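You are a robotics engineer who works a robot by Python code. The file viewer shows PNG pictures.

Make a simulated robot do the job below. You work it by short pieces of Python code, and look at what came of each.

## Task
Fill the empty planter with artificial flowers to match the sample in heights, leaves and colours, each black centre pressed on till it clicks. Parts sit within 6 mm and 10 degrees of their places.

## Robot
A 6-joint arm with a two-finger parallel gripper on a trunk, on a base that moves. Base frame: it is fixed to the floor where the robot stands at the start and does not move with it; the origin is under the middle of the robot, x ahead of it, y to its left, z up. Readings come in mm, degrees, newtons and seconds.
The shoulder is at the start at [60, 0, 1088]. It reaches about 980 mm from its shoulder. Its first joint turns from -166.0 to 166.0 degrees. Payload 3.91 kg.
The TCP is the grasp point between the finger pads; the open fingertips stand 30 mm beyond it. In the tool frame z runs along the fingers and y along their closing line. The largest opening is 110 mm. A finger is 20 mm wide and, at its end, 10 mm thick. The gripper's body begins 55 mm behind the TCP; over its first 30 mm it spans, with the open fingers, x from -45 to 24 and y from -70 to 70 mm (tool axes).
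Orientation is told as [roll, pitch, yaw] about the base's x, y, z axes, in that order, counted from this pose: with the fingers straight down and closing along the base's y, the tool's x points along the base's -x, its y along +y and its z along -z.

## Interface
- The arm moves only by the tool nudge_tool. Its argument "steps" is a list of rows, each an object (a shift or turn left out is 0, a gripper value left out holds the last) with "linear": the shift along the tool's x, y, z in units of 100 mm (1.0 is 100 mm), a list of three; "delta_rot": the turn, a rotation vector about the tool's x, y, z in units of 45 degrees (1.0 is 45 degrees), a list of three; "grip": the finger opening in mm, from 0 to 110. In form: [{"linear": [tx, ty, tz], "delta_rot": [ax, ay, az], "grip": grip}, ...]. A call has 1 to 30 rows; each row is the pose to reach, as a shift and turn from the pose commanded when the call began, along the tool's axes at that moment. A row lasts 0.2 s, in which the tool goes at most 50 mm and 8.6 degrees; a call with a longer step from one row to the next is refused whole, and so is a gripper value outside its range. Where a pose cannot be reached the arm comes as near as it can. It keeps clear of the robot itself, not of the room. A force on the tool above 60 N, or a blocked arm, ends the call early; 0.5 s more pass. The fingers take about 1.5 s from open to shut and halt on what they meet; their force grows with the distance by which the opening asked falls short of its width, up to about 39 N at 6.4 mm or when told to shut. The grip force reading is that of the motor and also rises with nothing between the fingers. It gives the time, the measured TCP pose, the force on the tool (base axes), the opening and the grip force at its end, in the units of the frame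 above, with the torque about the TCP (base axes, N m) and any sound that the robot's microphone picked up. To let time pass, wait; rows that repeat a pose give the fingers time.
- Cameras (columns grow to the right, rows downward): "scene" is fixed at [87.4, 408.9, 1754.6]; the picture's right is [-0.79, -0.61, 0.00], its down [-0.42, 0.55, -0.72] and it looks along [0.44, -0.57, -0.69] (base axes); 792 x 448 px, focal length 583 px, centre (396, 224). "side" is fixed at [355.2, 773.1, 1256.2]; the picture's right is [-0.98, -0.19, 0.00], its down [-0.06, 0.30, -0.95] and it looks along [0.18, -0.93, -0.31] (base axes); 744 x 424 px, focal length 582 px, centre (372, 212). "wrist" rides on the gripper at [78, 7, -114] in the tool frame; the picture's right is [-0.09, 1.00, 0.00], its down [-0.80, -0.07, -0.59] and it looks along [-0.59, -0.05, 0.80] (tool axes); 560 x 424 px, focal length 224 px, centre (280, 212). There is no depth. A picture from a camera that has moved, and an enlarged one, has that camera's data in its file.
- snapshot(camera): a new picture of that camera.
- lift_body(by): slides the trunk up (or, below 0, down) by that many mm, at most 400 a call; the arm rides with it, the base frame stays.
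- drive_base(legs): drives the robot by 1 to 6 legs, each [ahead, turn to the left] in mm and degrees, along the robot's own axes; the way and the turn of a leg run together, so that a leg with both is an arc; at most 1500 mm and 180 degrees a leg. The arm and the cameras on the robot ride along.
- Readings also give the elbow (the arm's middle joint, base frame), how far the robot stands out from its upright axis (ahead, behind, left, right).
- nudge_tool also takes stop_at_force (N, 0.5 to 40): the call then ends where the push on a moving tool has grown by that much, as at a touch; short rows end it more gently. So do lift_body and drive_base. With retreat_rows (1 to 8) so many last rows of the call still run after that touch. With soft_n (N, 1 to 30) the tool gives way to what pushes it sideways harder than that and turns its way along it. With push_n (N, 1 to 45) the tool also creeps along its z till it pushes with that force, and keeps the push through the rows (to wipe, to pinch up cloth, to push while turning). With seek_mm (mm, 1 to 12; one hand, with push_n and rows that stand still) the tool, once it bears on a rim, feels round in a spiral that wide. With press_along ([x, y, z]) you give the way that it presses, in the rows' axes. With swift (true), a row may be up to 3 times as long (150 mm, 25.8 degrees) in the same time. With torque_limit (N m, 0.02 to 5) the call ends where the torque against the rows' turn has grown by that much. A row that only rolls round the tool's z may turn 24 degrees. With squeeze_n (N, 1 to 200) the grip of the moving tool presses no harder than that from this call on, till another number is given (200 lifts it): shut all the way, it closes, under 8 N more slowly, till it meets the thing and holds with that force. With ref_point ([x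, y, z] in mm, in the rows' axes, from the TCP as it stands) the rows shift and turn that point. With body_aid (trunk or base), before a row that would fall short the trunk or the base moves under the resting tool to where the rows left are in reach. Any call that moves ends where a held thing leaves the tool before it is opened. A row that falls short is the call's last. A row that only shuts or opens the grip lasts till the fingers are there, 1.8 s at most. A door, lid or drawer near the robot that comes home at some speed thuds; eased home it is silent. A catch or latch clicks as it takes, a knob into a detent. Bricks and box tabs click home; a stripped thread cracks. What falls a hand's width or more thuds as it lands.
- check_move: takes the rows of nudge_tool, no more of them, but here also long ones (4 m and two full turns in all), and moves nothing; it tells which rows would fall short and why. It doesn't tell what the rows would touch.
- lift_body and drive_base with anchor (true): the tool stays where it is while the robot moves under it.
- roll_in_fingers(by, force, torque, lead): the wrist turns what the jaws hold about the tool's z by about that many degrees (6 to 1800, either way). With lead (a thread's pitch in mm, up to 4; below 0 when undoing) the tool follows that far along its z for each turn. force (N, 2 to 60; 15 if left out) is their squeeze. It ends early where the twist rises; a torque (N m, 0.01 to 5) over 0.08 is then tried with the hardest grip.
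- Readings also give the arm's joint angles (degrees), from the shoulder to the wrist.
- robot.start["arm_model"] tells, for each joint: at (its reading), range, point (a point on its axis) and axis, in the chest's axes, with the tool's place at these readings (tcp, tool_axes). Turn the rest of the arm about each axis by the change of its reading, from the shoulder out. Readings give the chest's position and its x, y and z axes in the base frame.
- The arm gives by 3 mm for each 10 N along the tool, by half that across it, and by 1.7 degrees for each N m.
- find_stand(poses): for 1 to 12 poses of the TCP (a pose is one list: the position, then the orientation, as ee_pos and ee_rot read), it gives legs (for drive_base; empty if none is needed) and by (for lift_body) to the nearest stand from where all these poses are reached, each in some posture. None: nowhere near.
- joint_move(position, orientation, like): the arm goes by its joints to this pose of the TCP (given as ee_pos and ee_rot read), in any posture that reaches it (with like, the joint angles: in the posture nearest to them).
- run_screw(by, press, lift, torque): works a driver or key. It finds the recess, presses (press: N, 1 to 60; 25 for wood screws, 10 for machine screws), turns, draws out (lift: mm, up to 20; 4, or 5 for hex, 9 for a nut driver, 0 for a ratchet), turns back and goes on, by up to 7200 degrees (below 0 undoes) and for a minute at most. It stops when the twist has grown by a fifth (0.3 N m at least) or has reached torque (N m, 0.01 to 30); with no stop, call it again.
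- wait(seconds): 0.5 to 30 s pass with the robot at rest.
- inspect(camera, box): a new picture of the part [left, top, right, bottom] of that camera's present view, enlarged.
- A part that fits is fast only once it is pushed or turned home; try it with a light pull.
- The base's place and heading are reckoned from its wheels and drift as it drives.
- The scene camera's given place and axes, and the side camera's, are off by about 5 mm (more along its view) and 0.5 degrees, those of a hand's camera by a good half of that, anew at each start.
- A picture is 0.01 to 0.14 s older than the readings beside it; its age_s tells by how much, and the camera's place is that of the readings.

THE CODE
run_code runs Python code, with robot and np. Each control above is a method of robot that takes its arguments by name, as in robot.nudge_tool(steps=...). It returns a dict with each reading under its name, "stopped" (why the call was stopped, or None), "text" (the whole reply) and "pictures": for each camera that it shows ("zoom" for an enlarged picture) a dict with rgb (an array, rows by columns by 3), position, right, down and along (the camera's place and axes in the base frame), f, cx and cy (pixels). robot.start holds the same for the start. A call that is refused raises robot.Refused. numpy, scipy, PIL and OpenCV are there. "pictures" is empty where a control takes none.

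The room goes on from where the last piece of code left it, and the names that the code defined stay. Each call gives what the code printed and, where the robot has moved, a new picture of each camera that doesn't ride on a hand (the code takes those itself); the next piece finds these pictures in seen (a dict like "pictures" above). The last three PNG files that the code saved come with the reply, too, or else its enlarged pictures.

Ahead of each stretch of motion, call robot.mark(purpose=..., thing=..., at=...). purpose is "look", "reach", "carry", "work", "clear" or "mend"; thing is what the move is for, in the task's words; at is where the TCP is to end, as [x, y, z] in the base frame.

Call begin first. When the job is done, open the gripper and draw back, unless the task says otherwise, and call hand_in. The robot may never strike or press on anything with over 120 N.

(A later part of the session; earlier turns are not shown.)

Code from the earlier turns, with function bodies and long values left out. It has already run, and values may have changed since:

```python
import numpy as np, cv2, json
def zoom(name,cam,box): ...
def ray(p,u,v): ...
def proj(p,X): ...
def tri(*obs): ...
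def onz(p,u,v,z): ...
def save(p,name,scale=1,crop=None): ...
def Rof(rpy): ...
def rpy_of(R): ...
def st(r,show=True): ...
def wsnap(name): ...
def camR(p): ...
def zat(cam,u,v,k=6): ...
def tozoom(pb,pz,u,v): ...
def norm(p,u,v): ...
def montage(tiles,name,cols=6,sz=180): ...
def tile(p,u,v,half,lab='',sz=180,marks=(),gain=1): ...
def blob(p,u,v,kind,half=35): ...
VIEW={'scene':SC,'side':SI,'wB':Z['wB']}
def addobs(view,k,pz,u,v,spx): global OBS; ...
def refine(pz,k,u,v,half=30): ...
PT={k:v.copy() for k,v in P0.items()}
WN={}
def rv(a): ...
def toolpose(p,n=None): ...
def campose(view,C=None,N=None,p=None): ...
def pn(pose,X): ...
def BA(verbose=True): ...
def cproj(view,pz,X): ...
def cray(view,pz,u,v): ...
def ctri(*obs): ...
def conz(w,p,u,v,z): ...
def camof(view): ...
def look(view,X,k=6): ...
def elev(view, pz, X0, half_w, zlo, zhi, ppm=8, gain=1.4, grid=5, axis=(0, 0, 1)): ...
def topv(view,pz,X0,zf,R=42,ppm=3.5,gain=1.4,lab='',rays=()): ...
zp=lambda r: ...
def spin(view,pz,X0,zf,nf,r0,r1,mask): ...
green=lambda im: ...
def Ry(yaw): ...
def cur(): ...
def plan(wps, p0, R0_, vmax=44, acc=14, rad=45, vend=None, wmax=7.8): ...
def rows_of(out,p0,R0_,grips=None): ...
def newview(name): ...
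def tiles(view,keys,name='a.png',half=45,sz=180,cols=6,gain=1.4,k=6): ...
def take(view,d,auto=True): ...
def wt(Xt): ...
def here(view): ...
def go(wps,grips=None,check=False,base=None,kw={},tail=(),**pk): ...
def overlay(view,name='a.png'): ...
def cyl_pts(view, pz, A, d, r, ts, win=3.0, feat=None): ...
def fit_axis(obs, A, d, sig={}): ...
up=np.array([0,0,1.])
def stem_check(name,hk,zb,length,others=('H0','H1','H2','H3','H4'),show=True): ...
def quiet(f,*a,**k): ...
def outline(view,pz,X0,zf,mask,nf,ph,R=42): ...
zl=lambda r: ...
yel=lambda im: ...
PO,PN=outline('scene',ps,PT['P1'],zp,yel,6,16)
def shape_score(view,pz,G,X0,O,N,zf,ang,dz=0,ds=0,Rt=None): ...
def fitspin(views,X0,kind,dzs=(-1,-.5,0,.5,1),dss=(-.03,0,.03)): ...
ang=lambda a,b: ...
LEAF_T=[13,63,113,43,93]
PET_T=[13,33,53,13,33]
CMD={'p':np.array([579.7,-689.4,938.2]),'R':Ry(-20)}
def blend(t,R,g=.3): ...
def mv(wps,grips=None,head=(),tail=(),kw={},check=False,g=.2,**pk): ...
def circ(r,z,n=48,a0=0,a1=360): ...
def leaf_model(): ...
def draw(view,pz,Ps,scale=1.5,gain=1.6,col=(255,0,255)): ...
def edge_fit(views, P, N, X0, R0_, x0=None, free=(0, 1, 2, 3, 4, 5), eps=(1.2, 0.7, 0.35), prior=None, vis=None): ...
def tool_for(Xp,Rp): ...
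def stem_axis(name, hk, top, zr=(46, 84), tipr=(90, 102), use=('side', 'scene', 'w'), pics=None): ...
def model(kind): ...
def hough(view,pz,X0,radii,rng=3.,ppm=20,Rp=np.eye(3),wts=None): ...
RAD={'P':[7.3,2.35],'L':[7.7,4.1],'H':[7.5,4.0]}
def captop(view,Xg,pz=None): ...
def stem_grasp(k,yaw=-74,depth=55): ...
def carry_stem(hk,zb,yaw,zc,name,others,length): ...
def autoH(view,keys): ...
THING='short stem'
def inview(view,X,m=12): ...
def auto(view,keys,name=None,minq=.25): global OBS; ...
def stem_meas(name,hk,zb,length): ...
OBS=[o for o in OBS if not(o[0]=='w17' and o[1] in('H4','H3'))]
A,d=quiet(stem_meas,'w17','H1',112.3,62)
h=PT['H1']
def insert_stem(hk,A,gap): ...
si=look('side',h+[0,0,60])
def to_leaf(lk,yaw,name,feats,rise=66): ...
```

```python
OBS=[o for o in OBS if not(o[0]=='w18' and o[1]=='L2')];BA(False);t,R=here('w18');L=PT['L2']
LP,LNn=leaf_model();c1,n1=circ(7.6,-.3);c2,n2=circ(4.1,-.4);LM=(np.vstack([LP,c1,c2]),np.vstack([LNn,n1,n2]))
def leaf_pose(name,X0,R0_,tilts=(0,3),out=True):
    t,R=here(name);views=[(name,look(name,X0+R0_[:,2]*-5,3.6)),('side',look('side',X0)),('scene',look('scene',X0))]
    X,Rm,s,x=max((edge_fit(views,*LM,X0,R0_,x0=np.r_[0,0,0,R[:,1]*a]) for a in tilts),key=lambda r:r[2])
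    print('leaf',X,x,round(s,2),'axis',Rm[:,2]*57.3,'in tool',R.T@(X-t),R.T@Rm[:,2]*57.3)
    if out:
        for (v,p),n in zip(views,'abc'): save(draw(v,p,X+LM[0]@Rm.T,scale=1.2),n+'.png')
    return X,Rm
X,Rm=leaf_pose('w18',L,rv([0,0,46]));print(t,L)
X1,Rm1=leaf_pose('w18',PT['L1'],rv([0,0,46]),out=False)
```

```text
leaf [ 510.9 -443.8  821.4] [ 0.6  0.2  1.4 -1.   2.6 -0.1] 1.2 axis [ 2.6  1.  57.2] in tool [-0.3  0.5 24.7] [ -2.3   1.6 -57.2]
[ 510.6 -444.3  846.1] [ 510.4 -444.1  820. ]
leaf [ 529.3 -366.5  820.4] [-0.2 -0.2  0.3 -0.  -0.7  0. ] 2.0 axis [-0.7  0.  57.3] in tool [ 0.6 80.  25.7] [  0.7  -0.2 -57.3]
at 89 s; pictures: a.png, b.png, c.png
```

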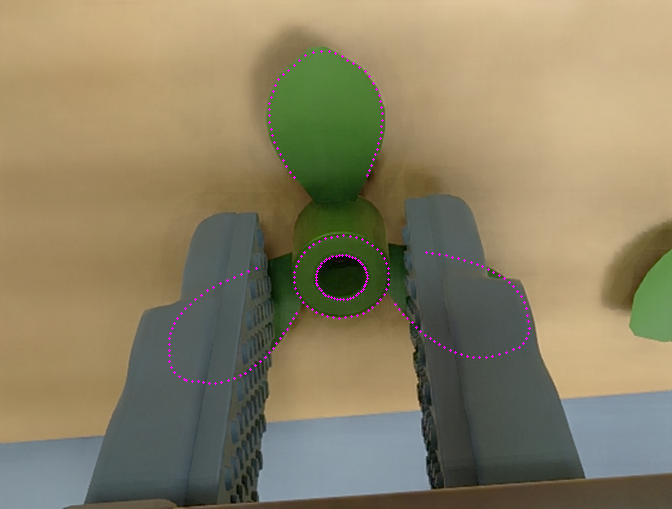

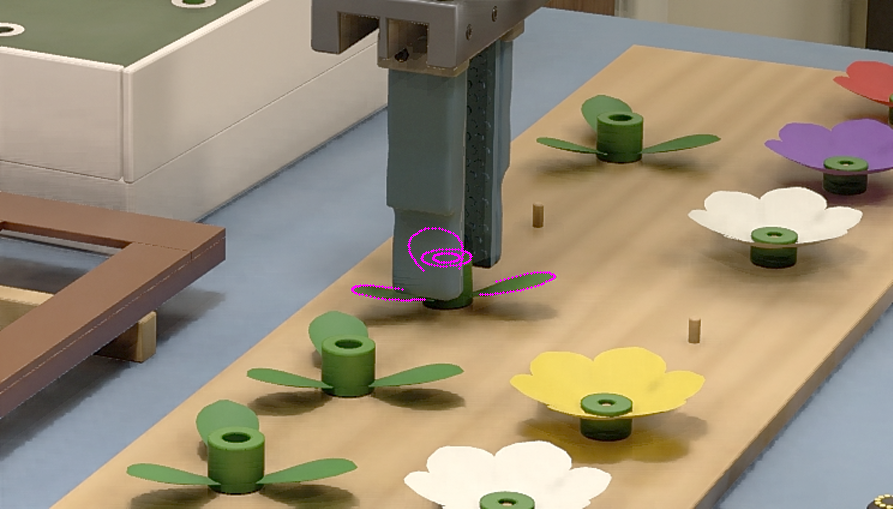

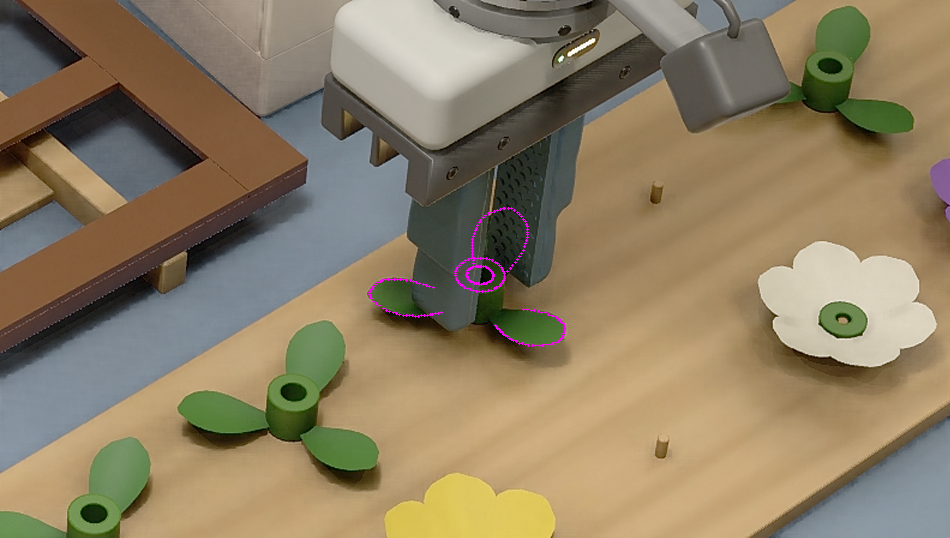

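```python
c=CMD['p'].copy()
mv([(c+[0,0,1.2],CMD['R'])],vmax=3,acc=3,tail=[0],kw=dict(squeeze_n=15))
newview('w19');WN['w19']=np.zeros(6);auto('w19',['L1','L4','P1','P3']);BA(False);t,R=here('w19');X,Rm=leaf_pose('w19',PT['L2'],rv([0,0,46]));print(t)
```

```text
3 rows {'stopped': None, 'clock': 90.3, 'ee_pos': [511.2, -444.4, 847.0], 'ee_rot': [-0.1, 0.1, -14.1], 'force': [-0.6, -0.5, 0.5], 'torque': [0.02, -0.01, 0.0], 'opening': 15.0, 'grip_force': 13.5}
  off [0.9, -0.1, 0.1]
w19 tool [509.77, -444.4, 846.49] [-0.07, 0.16, -13.89] 0.027
L1 [-1.2, -0.4] 1.82 L4 [-0.6, -0.1] 1.59 P1 [-1.1, -0.5] 1.7 P3 [-0.8, -0.4] 1.88 
leaf [ 509.9 -444.2  820.9] [-0.4 -0.1  1.  -1.7 -1.  -0.2] 1.17 axis [-1.   1.7 57.3] in tool [ 0.5 -0.2 25.8] [  1.5   1.4 -57.3]
[ 510.5 -444.1  846.7]
at 90 s; pictures: scene, side, a.png, b.png, c.png
```

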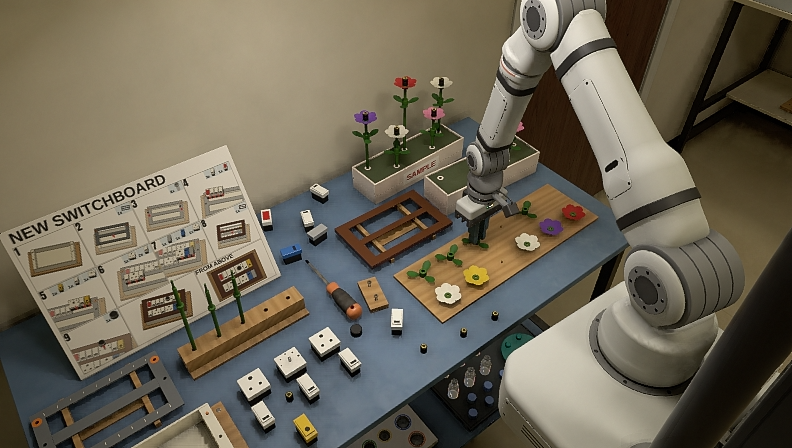

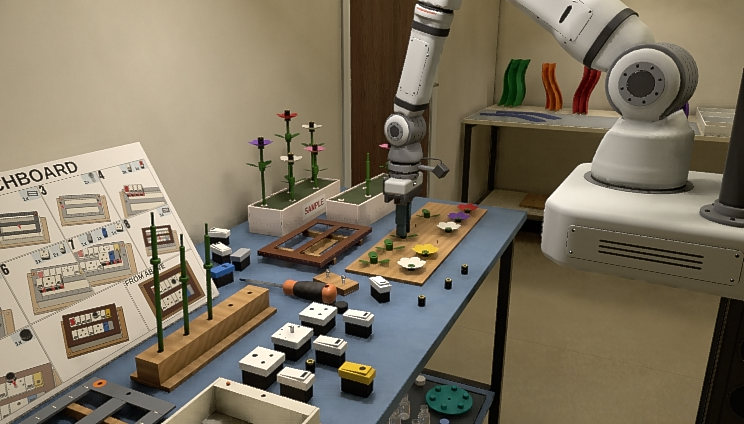

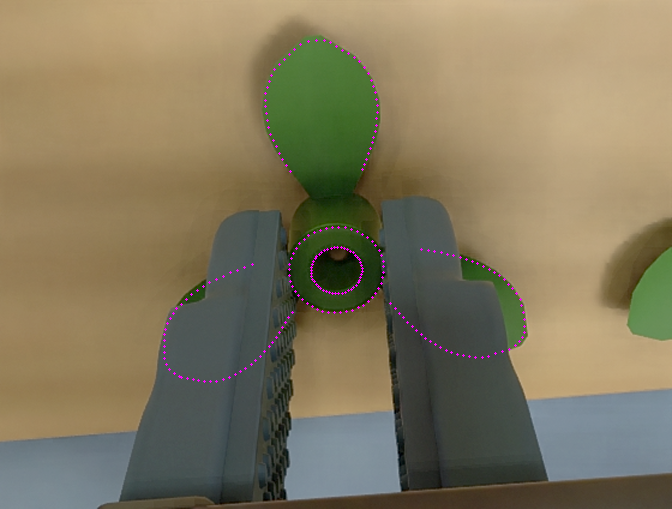

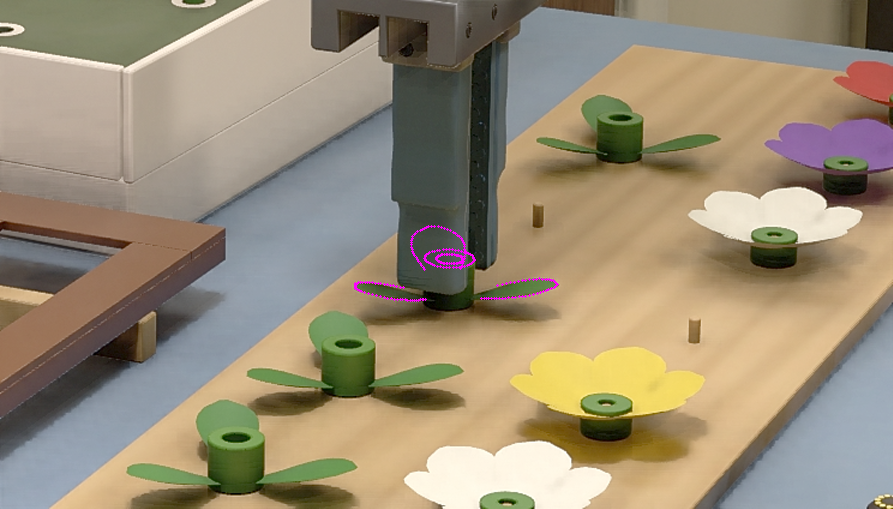

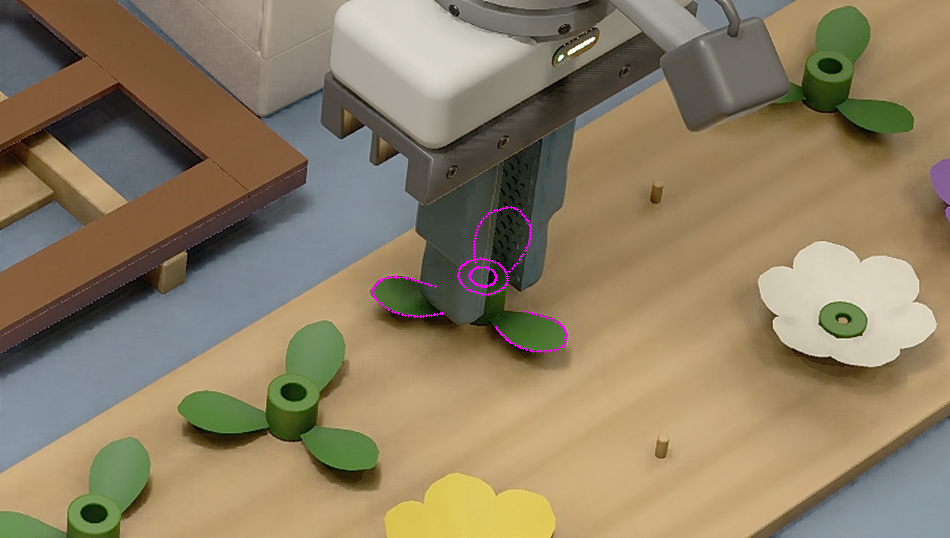

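```python
TOP={0:150.5,1:105.5,2:195.5,3:105.5,4:150.5}
def held_ring(name,Xg,kind):
    t,R=here(name);pz=look(name,Xg);X,s=hough(name,pz,Xg-[0,0,.3],RAD[kind]);X=X+[0,0,.3];return X,R.T@(X-t),s
def stem_xy(k,name=None,zr=None):
    # planted stems stand upright: only their offset from the hole is fitted
    h=PT['H%d'%k];top=TOP[k];A=h+[0,0,top];out={}
    for v in('side','scene'):
        p=look(v,A-[0,0,20]);ob=cyl_pts(v,p,A,up,3.5,np.linspace(-44,-23,8),win=2.)+cyl_pts(v,p,A,up,2,np.linspace(-14,-3,5),win=2.)
        out[v]=(np.round([o[2] for o in ob],2).tolist(),np.round(ob[0][6][:2],2).tolist())
    return out
def carry_part(k,spin_,below,gap,thing,name,feats,lift=16,rise=None,end=0):
    h=PT['H%d'%k];tip=h+[0,0,TOP[k]];tp,Rt=tool_for(tip+[0,0,below+gap],rv([0,0,spin_]));c=CMD['p'].copy();print('to',tp,rpy_of(Rt))
    robot.mark(purpose='carry',thing=thing,at=(tp-[0,0,end]).tolist())
    zc=rise or tp[2]+5-c[2]
    mv([(c+[0,0,lift],CMD['R'],1),(c+[0,0,zc],None,zc*.6),(tp+[0,0,22],Rt,19),(tp,Rt)],vmax=44,acc=10)
    newview(name);WN[name]=np.zeros(6);auto(name,feats);BA(False);t,R=here(name);h=PT['H%d'%k];tip=h+[0,0,TOP[k]]
    print('tool',t,rpy_of(R),'cmd',CMD['p'],'tip',tip);return t,R,tip
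def views3(name,tip,Ps,lo=-25,hi=35,k=5):
    pw=look(name,tip+[0,0,-5],k);save(draw(name,pw,Ps,scale=1.6),'a.png')
    si=look('side',tip);sc=look('scene',tip);save(np.hstack([elev('side',si,tip,34,lo,hi,ppm=10)[0],elev('scene',sc,tip,34,lo,hi,ppm=10)[0]]),'b.png')
X,pt,s=held_ring('w19',PT['L2'],'L');print(pt,s);HELD={'p':pt,'R':R.T@rv([0,0,46])}
t,R,tip=carry_part(1,LEAF_T[1],14,6,'leaves','w20',['H0','H1','H2','H3','L4','L1'],end=69)
X,pt,s=held_ring('w20',t+R@HELD['p'],'L');print('hub',np.round(X-tip,2).tolist(),pt,s);print(stem_xy(1))
h=PT['H1'];views3('w20',tip,np.vstack([circ(4.1,-.3)[0]+X,circ(6.5,41.5)[0]+h,circ(7.5,0)[0]+h]),k=4)
```

```text
[ 0.2 -0.3 26.7] 1.395200197099753
to [ 616.1 -574.4 1012.6] [-0.   0.1  3. ]
14 rows {'stopped': None, 'clock': 93.6, 'ee_pos': [616.3, -576.5, 1013.2], 'ee_rot': [-0.1, 0.3, 2.8], 'force': [-0.2, 0.4, 0.7], 'torque': [-0.02, -0.02, -0.02], 'opening': 15.0, 'grip_force': 13.7}
  off [0.2, -2.1, 0.6]
w20 tool [614.56, -575.09, 1012.71] [-0.07, 0.29, 2.84] 0.022
H0 [-0.0, 0.1] 1.97 H1 [-0.5, 0.2] 0.91 H2 [-0.2, -0.1] 1.97 H3 [-0.3, -0.4] 1.52 L4 out L1 [-0.4, 0.4] 1.79 
tool [ 614.9 -575.2 1012.2] [-0.   0.3  2.9] cmd [ 616.1 -574.9 1012.7] tip [ 615.8 -574.8  965.9]
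hub [-1.26, -0.84, 19.55] [ 0.3 -0.4 26.7] 1.4044566905256062
{'side': ([0.07, 0.07, 0.02, 0.07, 0.07, 0.05, -0.0, -0.03, -0.0, 0.1, 0.07, 0.07, -0.05], [-0.98, -0.19]), 'scene': ([-0.13, -0.1, 0.05, 0.1, -0.0, 0.02, 0.07, -0.0, 0.05, -0.0, 0.07, 0.05, -0.0], [-0.88, -0.48])}
at 94 s; pictures: scene, side, a.png, b.png
```

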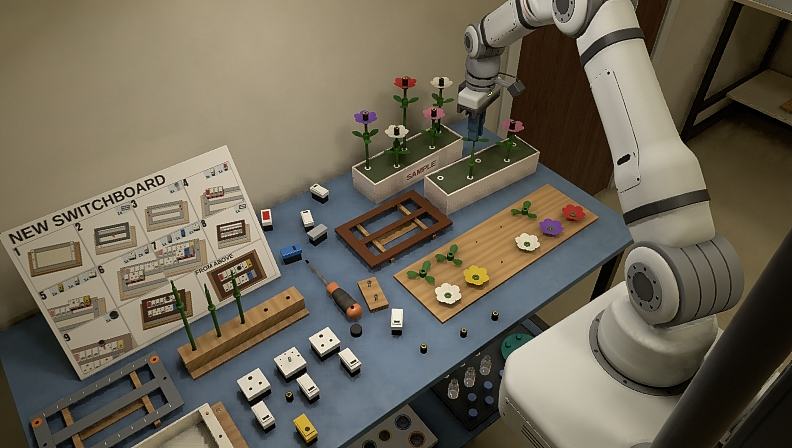

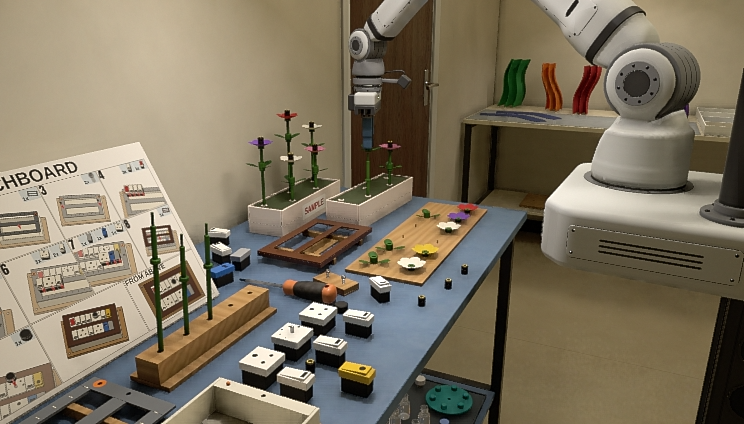

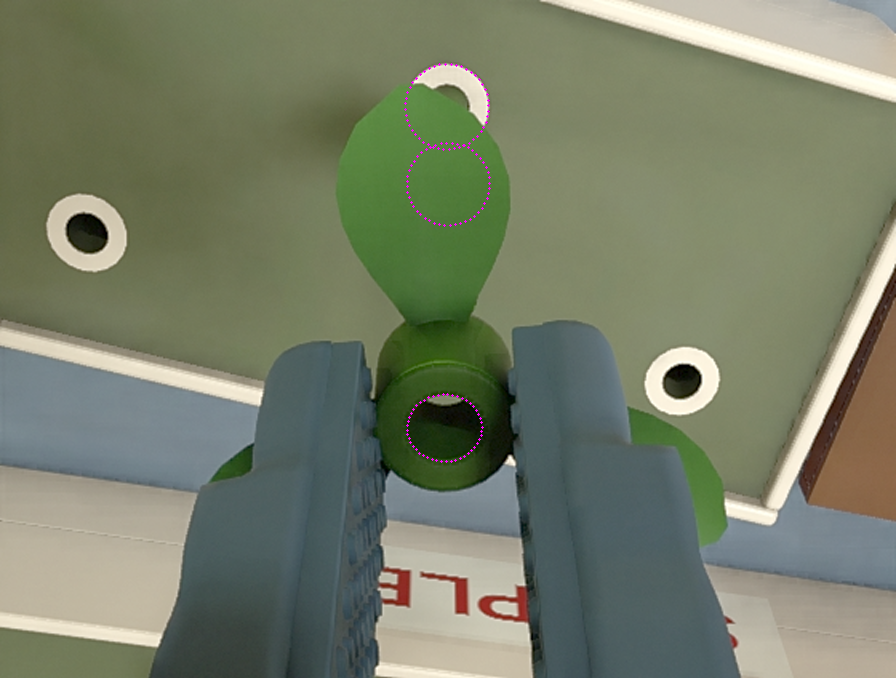

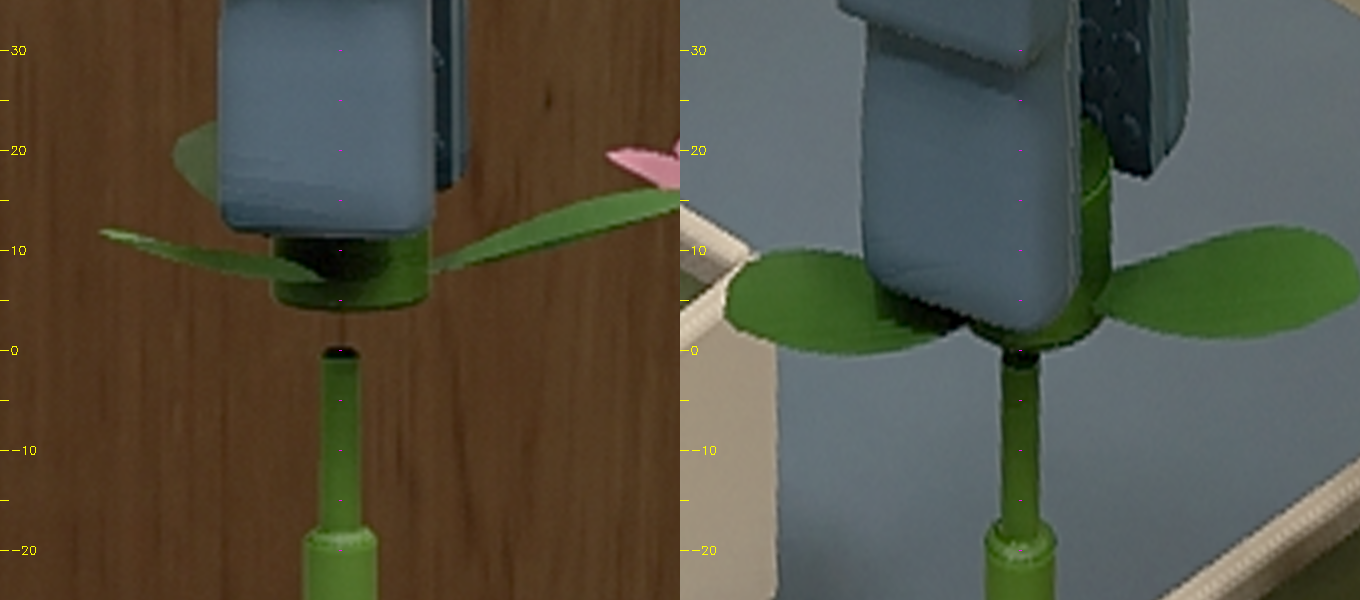

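```python
def lower(dl,dz,f,vmax=4.8):
    c=CMD['p']+np.r_[dl,0];Rt=CMD['R']
    return mv([(c+[0,0,-2],Rt,1),(c+[0,0,-dz],Rt)],vmax=vmax,acc=2,kw=dict(stop_at_force=f))
lower([.8,.65],68.6,3)
def flower_pic(k,name='c.png',lo=-10):
    h=PT['H%d'%k];top=TOP[k];m=h+[0,0,top-30];si=look('side',m);sc=look('scene',m);save(np.hstack([elev('side',si,h,42,top-85,top+20,ppm=6)[0],elev('scene',sc,h,42,top-85,top+20,ppm=6)[0]]),name)
flower_pic(1)
```

```text
17 rows {'stopped': None, 'clock': 97.2, 'ee_pos': [616.9, -573.2, 944.7], 'ee_rot': [-0.1, 0.3, 2.8], 'force': [0.0, -0.3, -0.6], 'torque': [-0.01, 0.03, -0.03], 'opening': 15.0, 'grip_force': 13.6}
  off [-0.0, 1.0, 0.6]
at 97 s; pictures: scene, side, c.png
```

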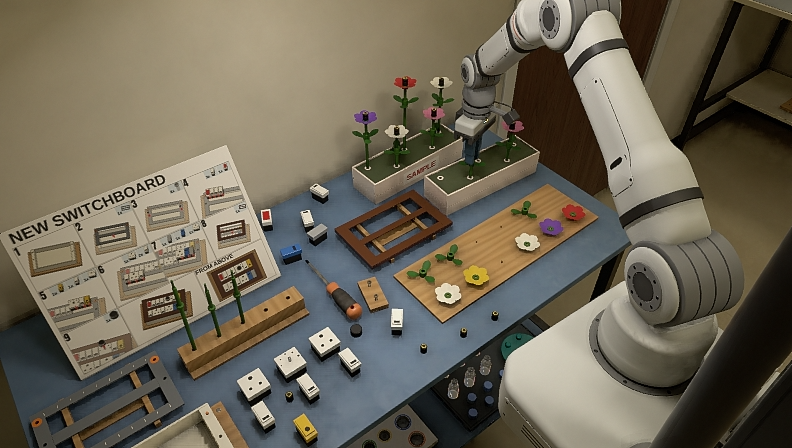

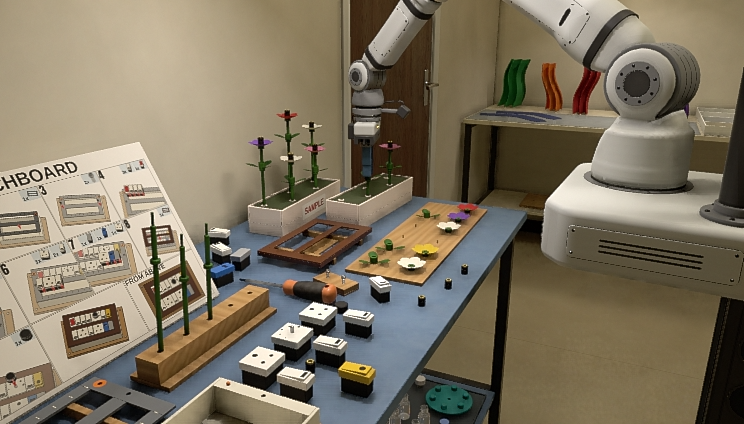

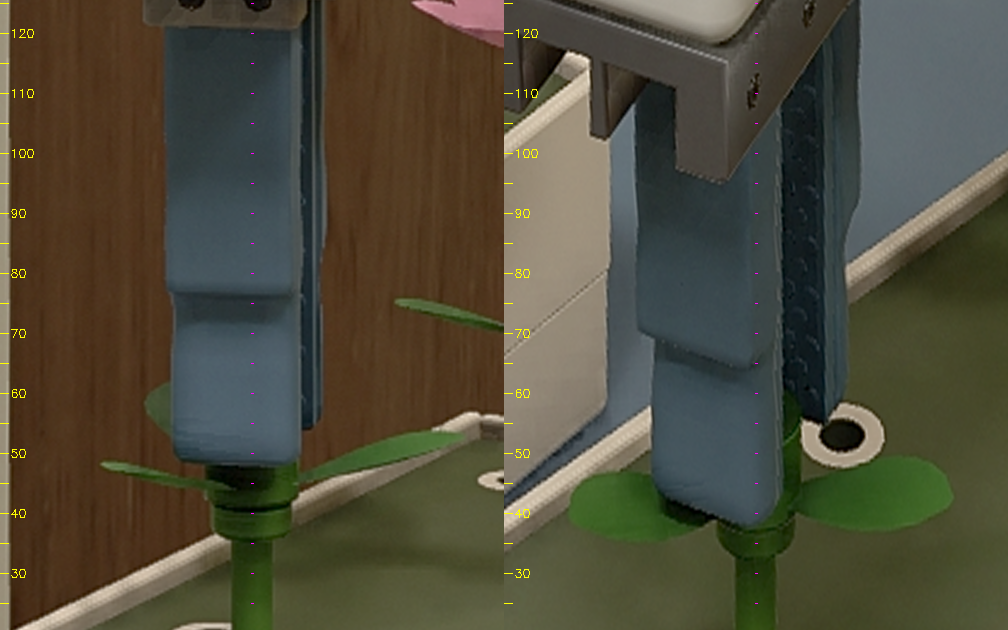

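```python
def to_petal(pk,yaw,name,feats,thing,rise=64,via=None):
    Pp=PT[pk];c=CMD['p'].copy();Rt=CMD['R']
    robot.mark(purpose='reach',thing=thing,at=(Pp+[0,0,28]).tolist())
    w=[(c+[0,0,rise-6],Rt,1),(c+[0,0,rise+24],None,28)]+(via or [])+[(Pp+[0,0,140],Ry(yaw),65),(Pp+[0,0,55],Ry(yaw),1),(Pp+[0,0,27.8],Ry(yaw))]
    mv(w,head=[19.5],grips=[(1.5,64)],tail=[0],vmax=46,acc=11,kw=dict(squeeze_n=7))
    newview(name);WN[name]=np.zeros(6);auto(name,feats);BA(False);t,R=here(name);Pp=PT[pk]
    X,pt,s=held_ring(name,Pp,'P');print('tool',t,rpy_of(R),'hub in tool',pt,s,'moved',X-Pp,'cmd',CMD['p'])
    HELD['p']=pt;HELD['R']=R.T@rv([0,0,16]);q=np.c_[PO,zp(np.hypot(*PO.T))+.5]@rv([0,0,16]).T
    save(draw(name,look(name,Pp,3.5),np.vstack([circ(7.3,-.3)[0]+X,q+X])),'a.png');save(look('side',Pp),'b.png')
to_petal('P0',-44,'w21',['L0','P1','C1','C2','C3','D0'][:5],'white petals');flower_pic(1)
```

```text
21 rows {'stopped': None, 'clock': 103.4, 'ee_pos': [469.7, -269.6, 842.1], 'ee_rot': [0.0, 0.2, -44.1], 'force': [-0.9, 0.6, 0.1], 'torque': [-0.02, -0.01, 0.02], 'opening': 49.0, 'grip_force': 4.9}
  off [-1.2, 0.1, -0.6]
w21 tool [469.22, -268.9, 841.69] [-0.14, 0.24, -43.8] 0.04
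L0 out P1 out C1 [-0.3, 1.2] 1 C2 [-0.4, 0.8] 1 C3 out 
tool [ 469.6 -269.5  842.1] [ -0.2   0.2 -43.8] hub in tool [-1.4 -0.3 27.3] 1.8157787488853074 moved [-0.6 -1.1  0. ] cmd [ 470.7 -269.7  842.6]
at 103 s; pictures: scene, side, a.png, b.png, c.png
```

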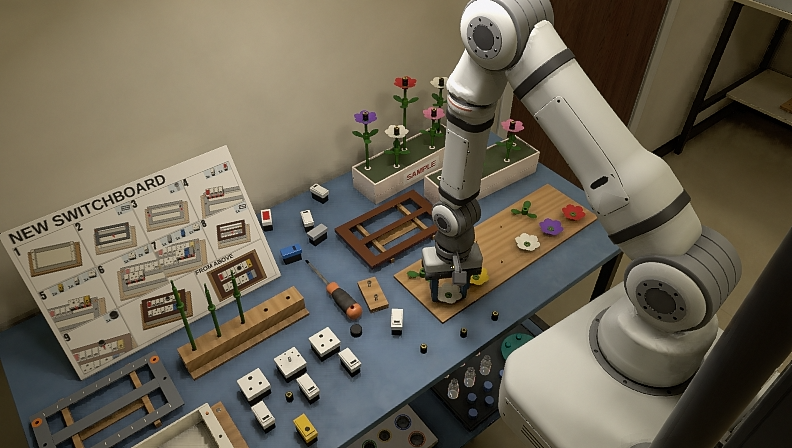

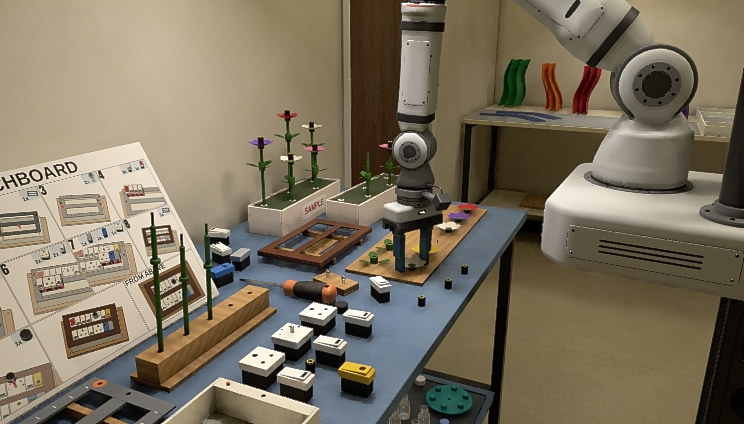

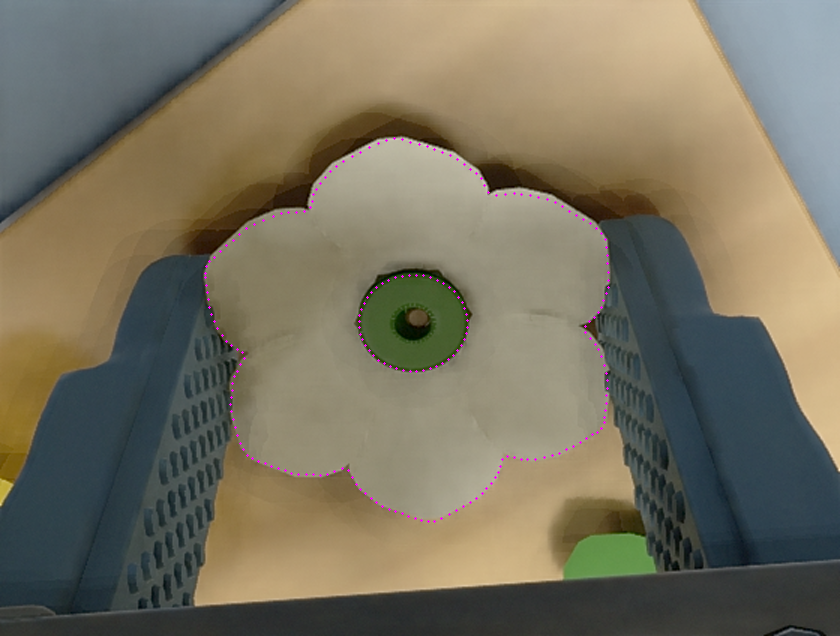

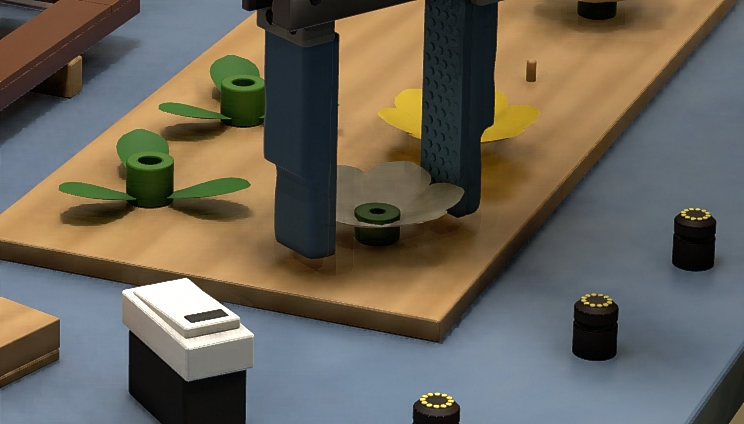

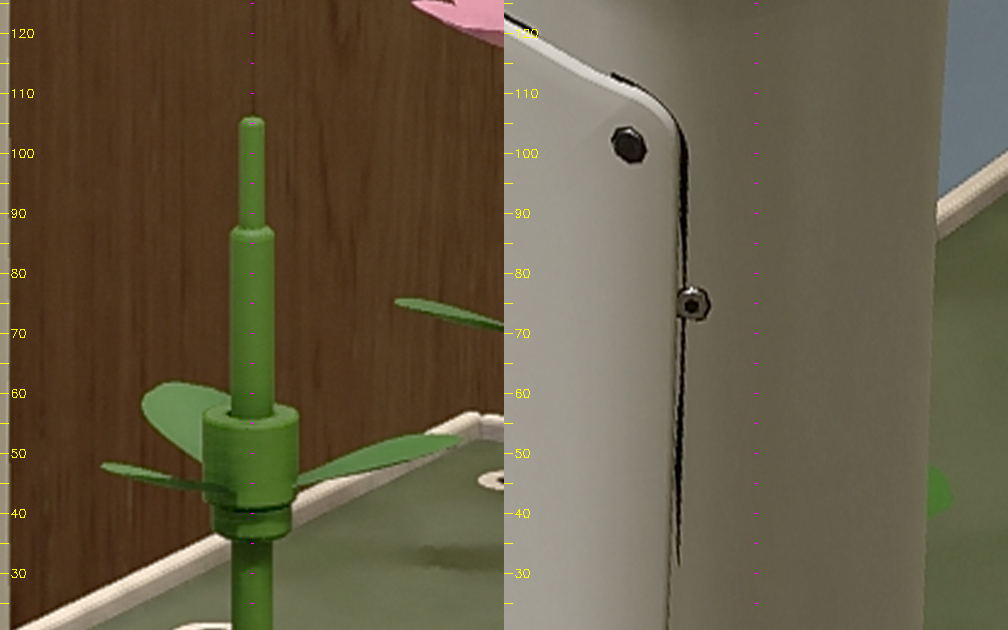

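```python
def petal_hover(k,thing,name,feats,**kw):
    t,R,tip=carry_part(k,PET_T[k],9,5,thing,name,feats,end=23,**kw)
    X,pt,s=held_ring(name,t+R@HELD['p'],'P');print('hub-tip',np.round(X-tip,2).tolist(),pt,s);print(stem_xy(k))
    h=PT['H%d'%k];q=np.c_[PO,zp(np.hypot(*PO.T))+.5]@(R@HELD['R']).T
    views3(name,tip,np.vstack([circ(7.3,-.3)[0]+X,q+X,circ(7.7,-50)[0]+tip,circ(7.5,0)[0]+h]),k=3.6);return X,tip
X,tip=petal_hover(1,'white petals','w22',['H0','H1','H2','H3','L4','L1'])
```

```text
to [ 614.8 -573.8 1007.1] [ -0.2   0.2 -26.8]
17 rows {'stopped': None, 'clock': 107.1, 'ee_pos': [614.9, -573.6, 1007.2], 'ee_rot': [0.0, 0.3, -26.9], 'force': [0.5, -0.2, 0.2], 'torque': [0.03, 0.04, 0.04], 'opening': 49.0, 'grip_force': 5.0}
  off [0.1, 0.2, 0.1]
w22 tool [615.33, -575.49, 1007.33] [-0.22, 0.07, -26.73] 0.035
H0 [0.2, -3.0] 1.97 H1 [0.5, -2.7] 1.02 H2 [-0.1, -0.2] 0.32 H3 [0.6, -3.0] 1.53 L4 out L1 out 
tool [ 614.9 -573.4 1007.6] [ -0.1   0.2 -26.7] cmd [ 614.8 -573.8 1007.1] tip [ 615.7 -574.8  966. ]
hub-tip [0.25, 0.54, 14.27] [-1.3 -0.3 27.3] 1.864553971075963
{'side': ([-0.0, -0.0, -0.05, -0.05, -0.05, -0.05, -0.05, -0.05, 0.12, 0.1, -0.05, -0.03, 0.15], [-0.98, -0.19]), 'scene': ([0.25, 0.35, 0.27, 0.27, 1.62, 0.07, 0.07, 0.02, 0.07, 0.02, 0.1, 0.05, 0.02], [-0.88, -0.48])}
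at 107 s; pictures: scene, side, a.png, b.png
```

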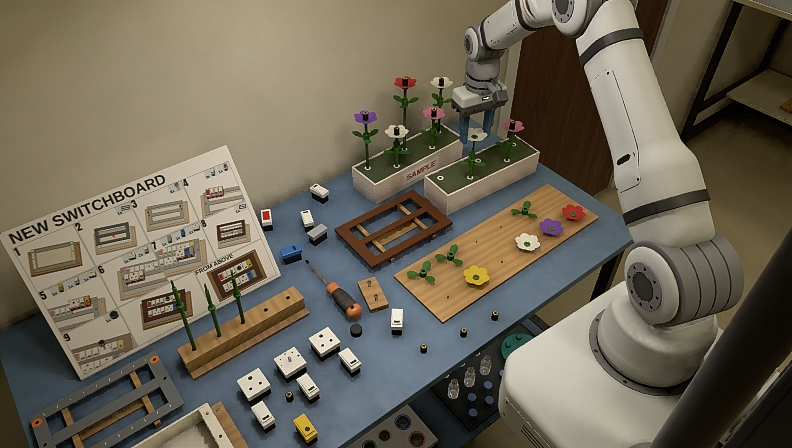

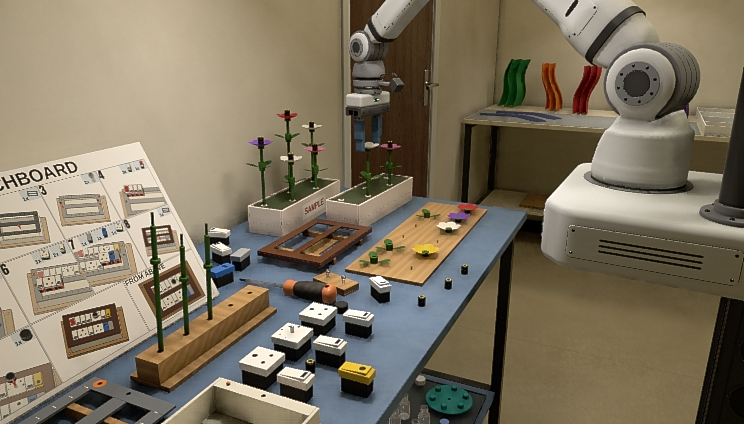

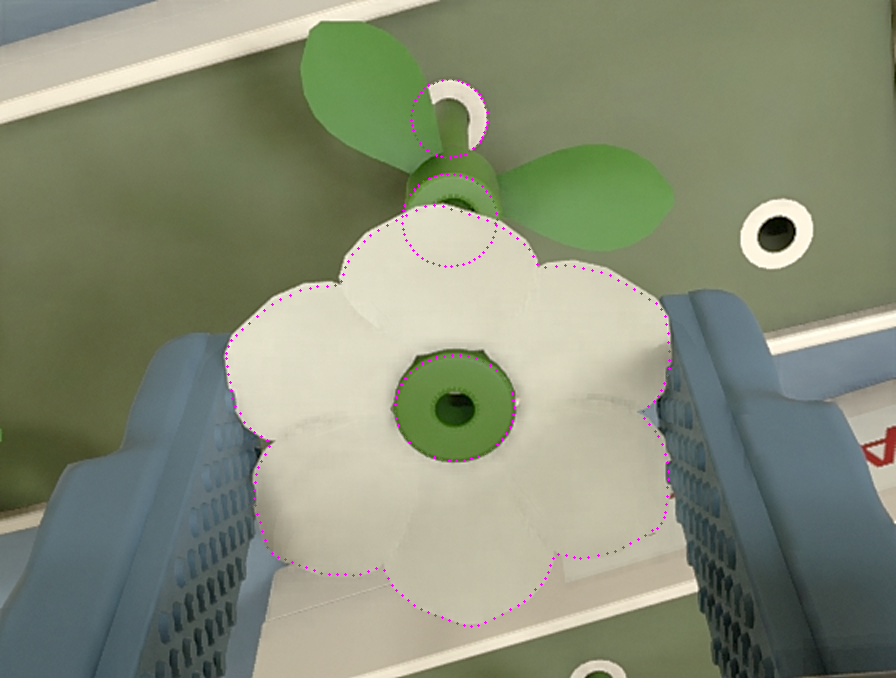

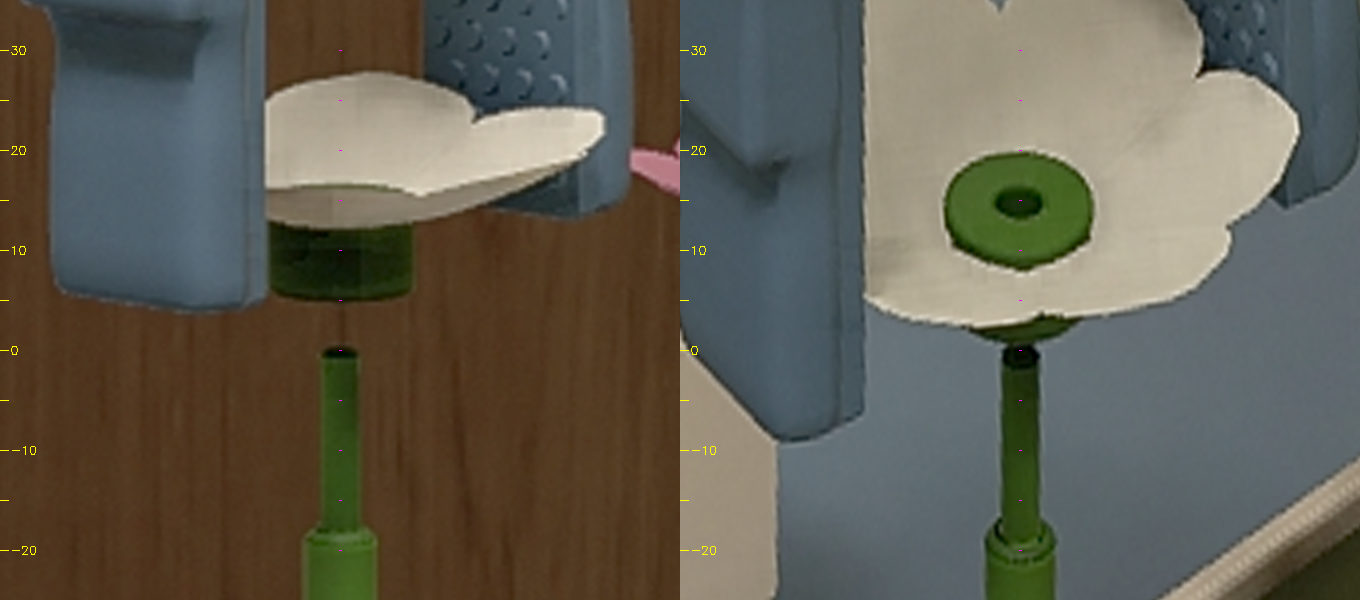

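```python
def locate(name,feats):
    WN[name]=np.zeros(6);quiet(auto,name,feats);BA(False);auto(name,feats);BA(False);return here(name)
t,R=locate('w22',['H0','H1','H3']);X,pt,s=held_ring('w22',t+R@HELD['p'],'P');tip=PT['H1']+[0,0,105.5];print(X-tip)
dl=-np.clip((X-tip)[:2],-.3,.3)*[0,1]
lower(dl,23.8,2.5,3.2)
newview('w23');save(look('w23',tip,4),'a.png',1.2);flower_pic(1)
```

```text
H0 [-0.0, -0.1] 1.98 H1 [0.0, 0.1] 1.04 H3 [0.0, -0.0] 1.53 
[ 0.3  0.5 14.2]
9 rows {'stopped': None, 'clock': 109.2, 'ee_pos': [615.2, -574.4, 983.2], 'ee_rot': [0.0, 0.2, -27.0], 'force': [-0.6, 0.6, 0.8], 'torque': [-0.01, 0.03, -0.02], 'opening': 49.0, 'grip_force': 4.2}
  off [0.4, -0.3, -0.1]
w23 tool [615.05, -572.29, 982.77] [0.02, 0.24, -26.7] 0.031
at 109 s; pictures: scene, side, a.png, c.png
```

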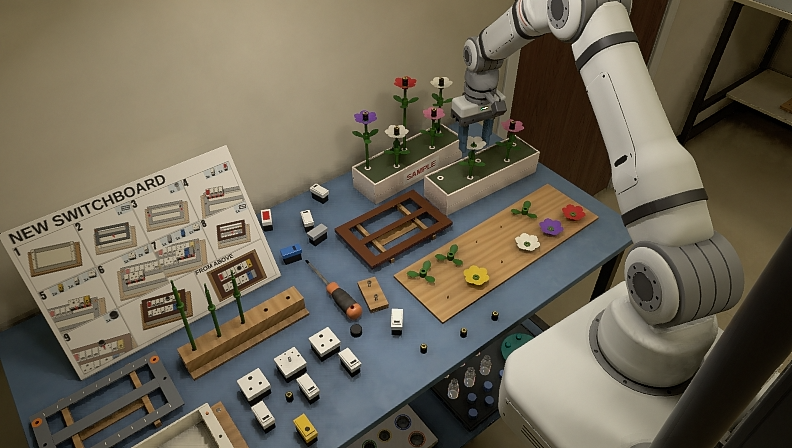

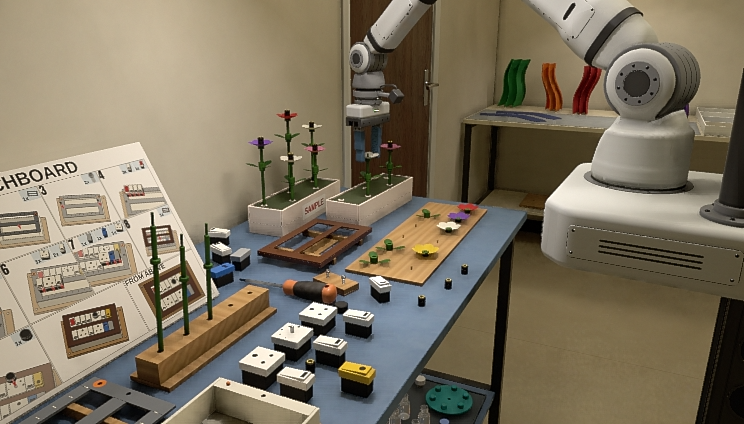

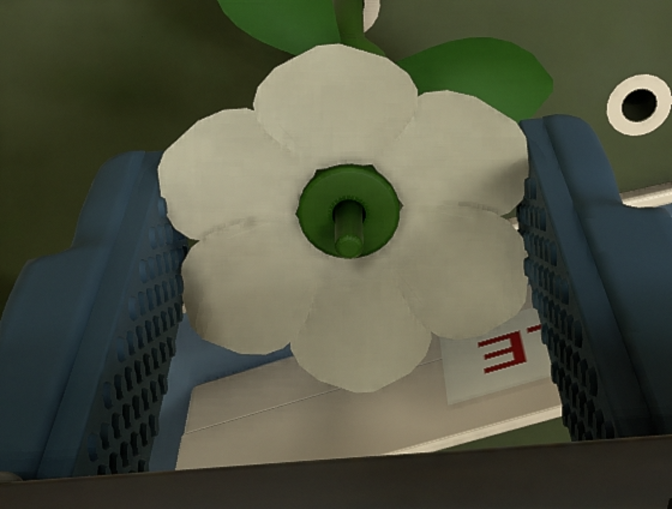

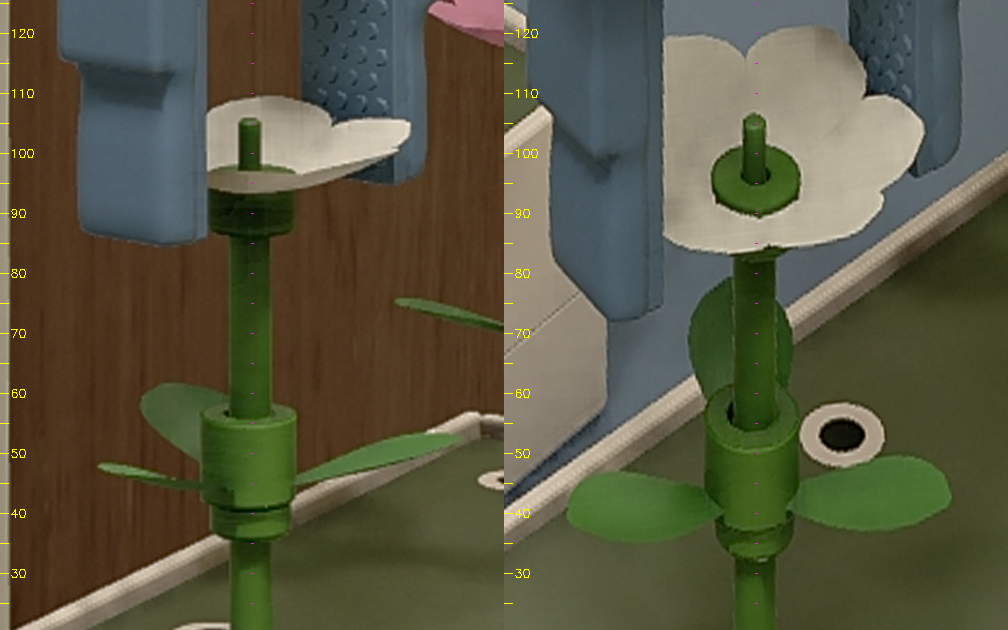

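```python
SH=np.array([96.8,-225.1,0])
def outward(X,rmin):
    v=(np.array(X)-SH)*[1,1,0];r=np.linalg.norm(v);return v/r*max(rmin-r,0)
def to_cap(ck,yaw,name,feats,check=False,via=None,op=26):
    C=PT[ck];c=CMD['p'].copy();Rt=CMD['R']
    w=[(c+[0,0,18],Rt,1),(c+[0,0,48],None,26)]+(via or [])+[(C+[0,0,135]+outward(C,335),Ry(yaw),70),(C+[0,0,44],Ry(yaw),8),(C+[0,0,19],Ry(yaw))]
    if check: return mv(w,check=True,vmax=46,acc=11)
    robot.mark(purpose='reach',thing='black centre',at=(C+[0,0,19]).tolist())
    mv(w,head=[60],grips=[(1.8,op)],tail=[0],vmax=46,acc=11,kw=dict(squeeze_n=32))
    newview(name);t,R=locate(name,feats);C=PT[ck];X,pz=captop(name,C);print('tool',t,rpy_of(R),'cap in tool',R.T@(X-t),'moved',X-C)
    HELD['p']=R.T@(X-t);HELD['R']=R.T@rv([0,0,yaw]);save(draw(name,pz,np.vstack([circ(4.1,0,24)[0]+X,circ(6.6,-17.2)[0]+X]),scale=1.2),'a.png')
to_cap('C1',-20,'w24',[],check=True)
```

```text
18 rows every row is in reach
at 109 s; pictures: scene, side
```

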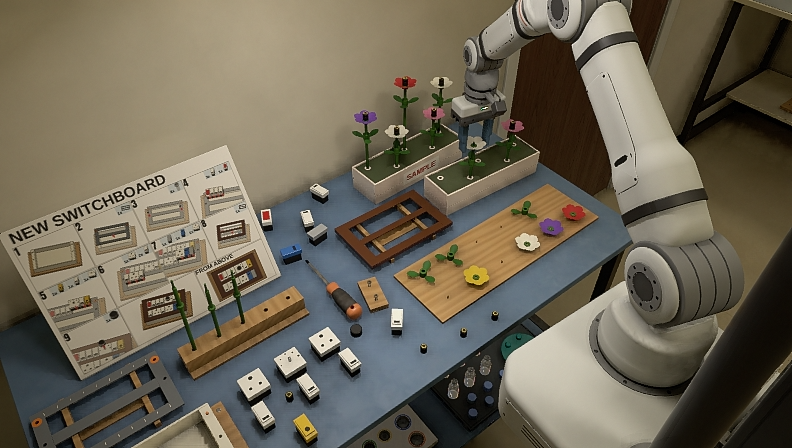

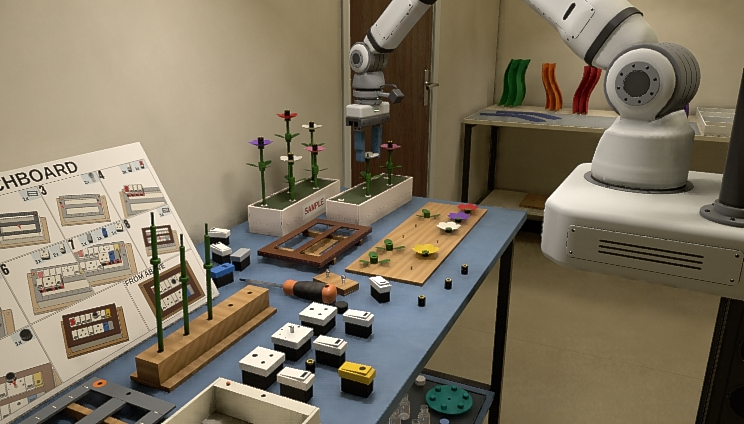

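```python
to_cap('C1',-20,'w24',['C2','C3','P1','P3']);flower_pic(1)
```

```text
20 rows {'stopped': None, 'clock': 114.6, 'ee_pos': [368.0, -288.9, 835.2], 'ee_rot': [0.0, 0.2, -20.1], 'force': [0.4, -0.3, -0.1], 'torque': [0.01, 0.0, 0.04], 'opening': 12.1, 'grip_force': 28.9}
  off [-0.9, 0.2, 0.9]
w24 tool [368.47, -289.23, 833.6] [-0.07, 0.3, -19.87] 0.023
C2 [0.0, -0.0] 1 C3 [0.0, -0.0] 1 P1 out P3 out 
tool [ 368.1 -288.9  833.6] [ -0.    0.3 -19.8] cap in tool [-1.4 -0.2 18.3] moved [ 0.2 -0.3  0. ]
at 115 s; pictures: scene, side, a.png, c.png
```

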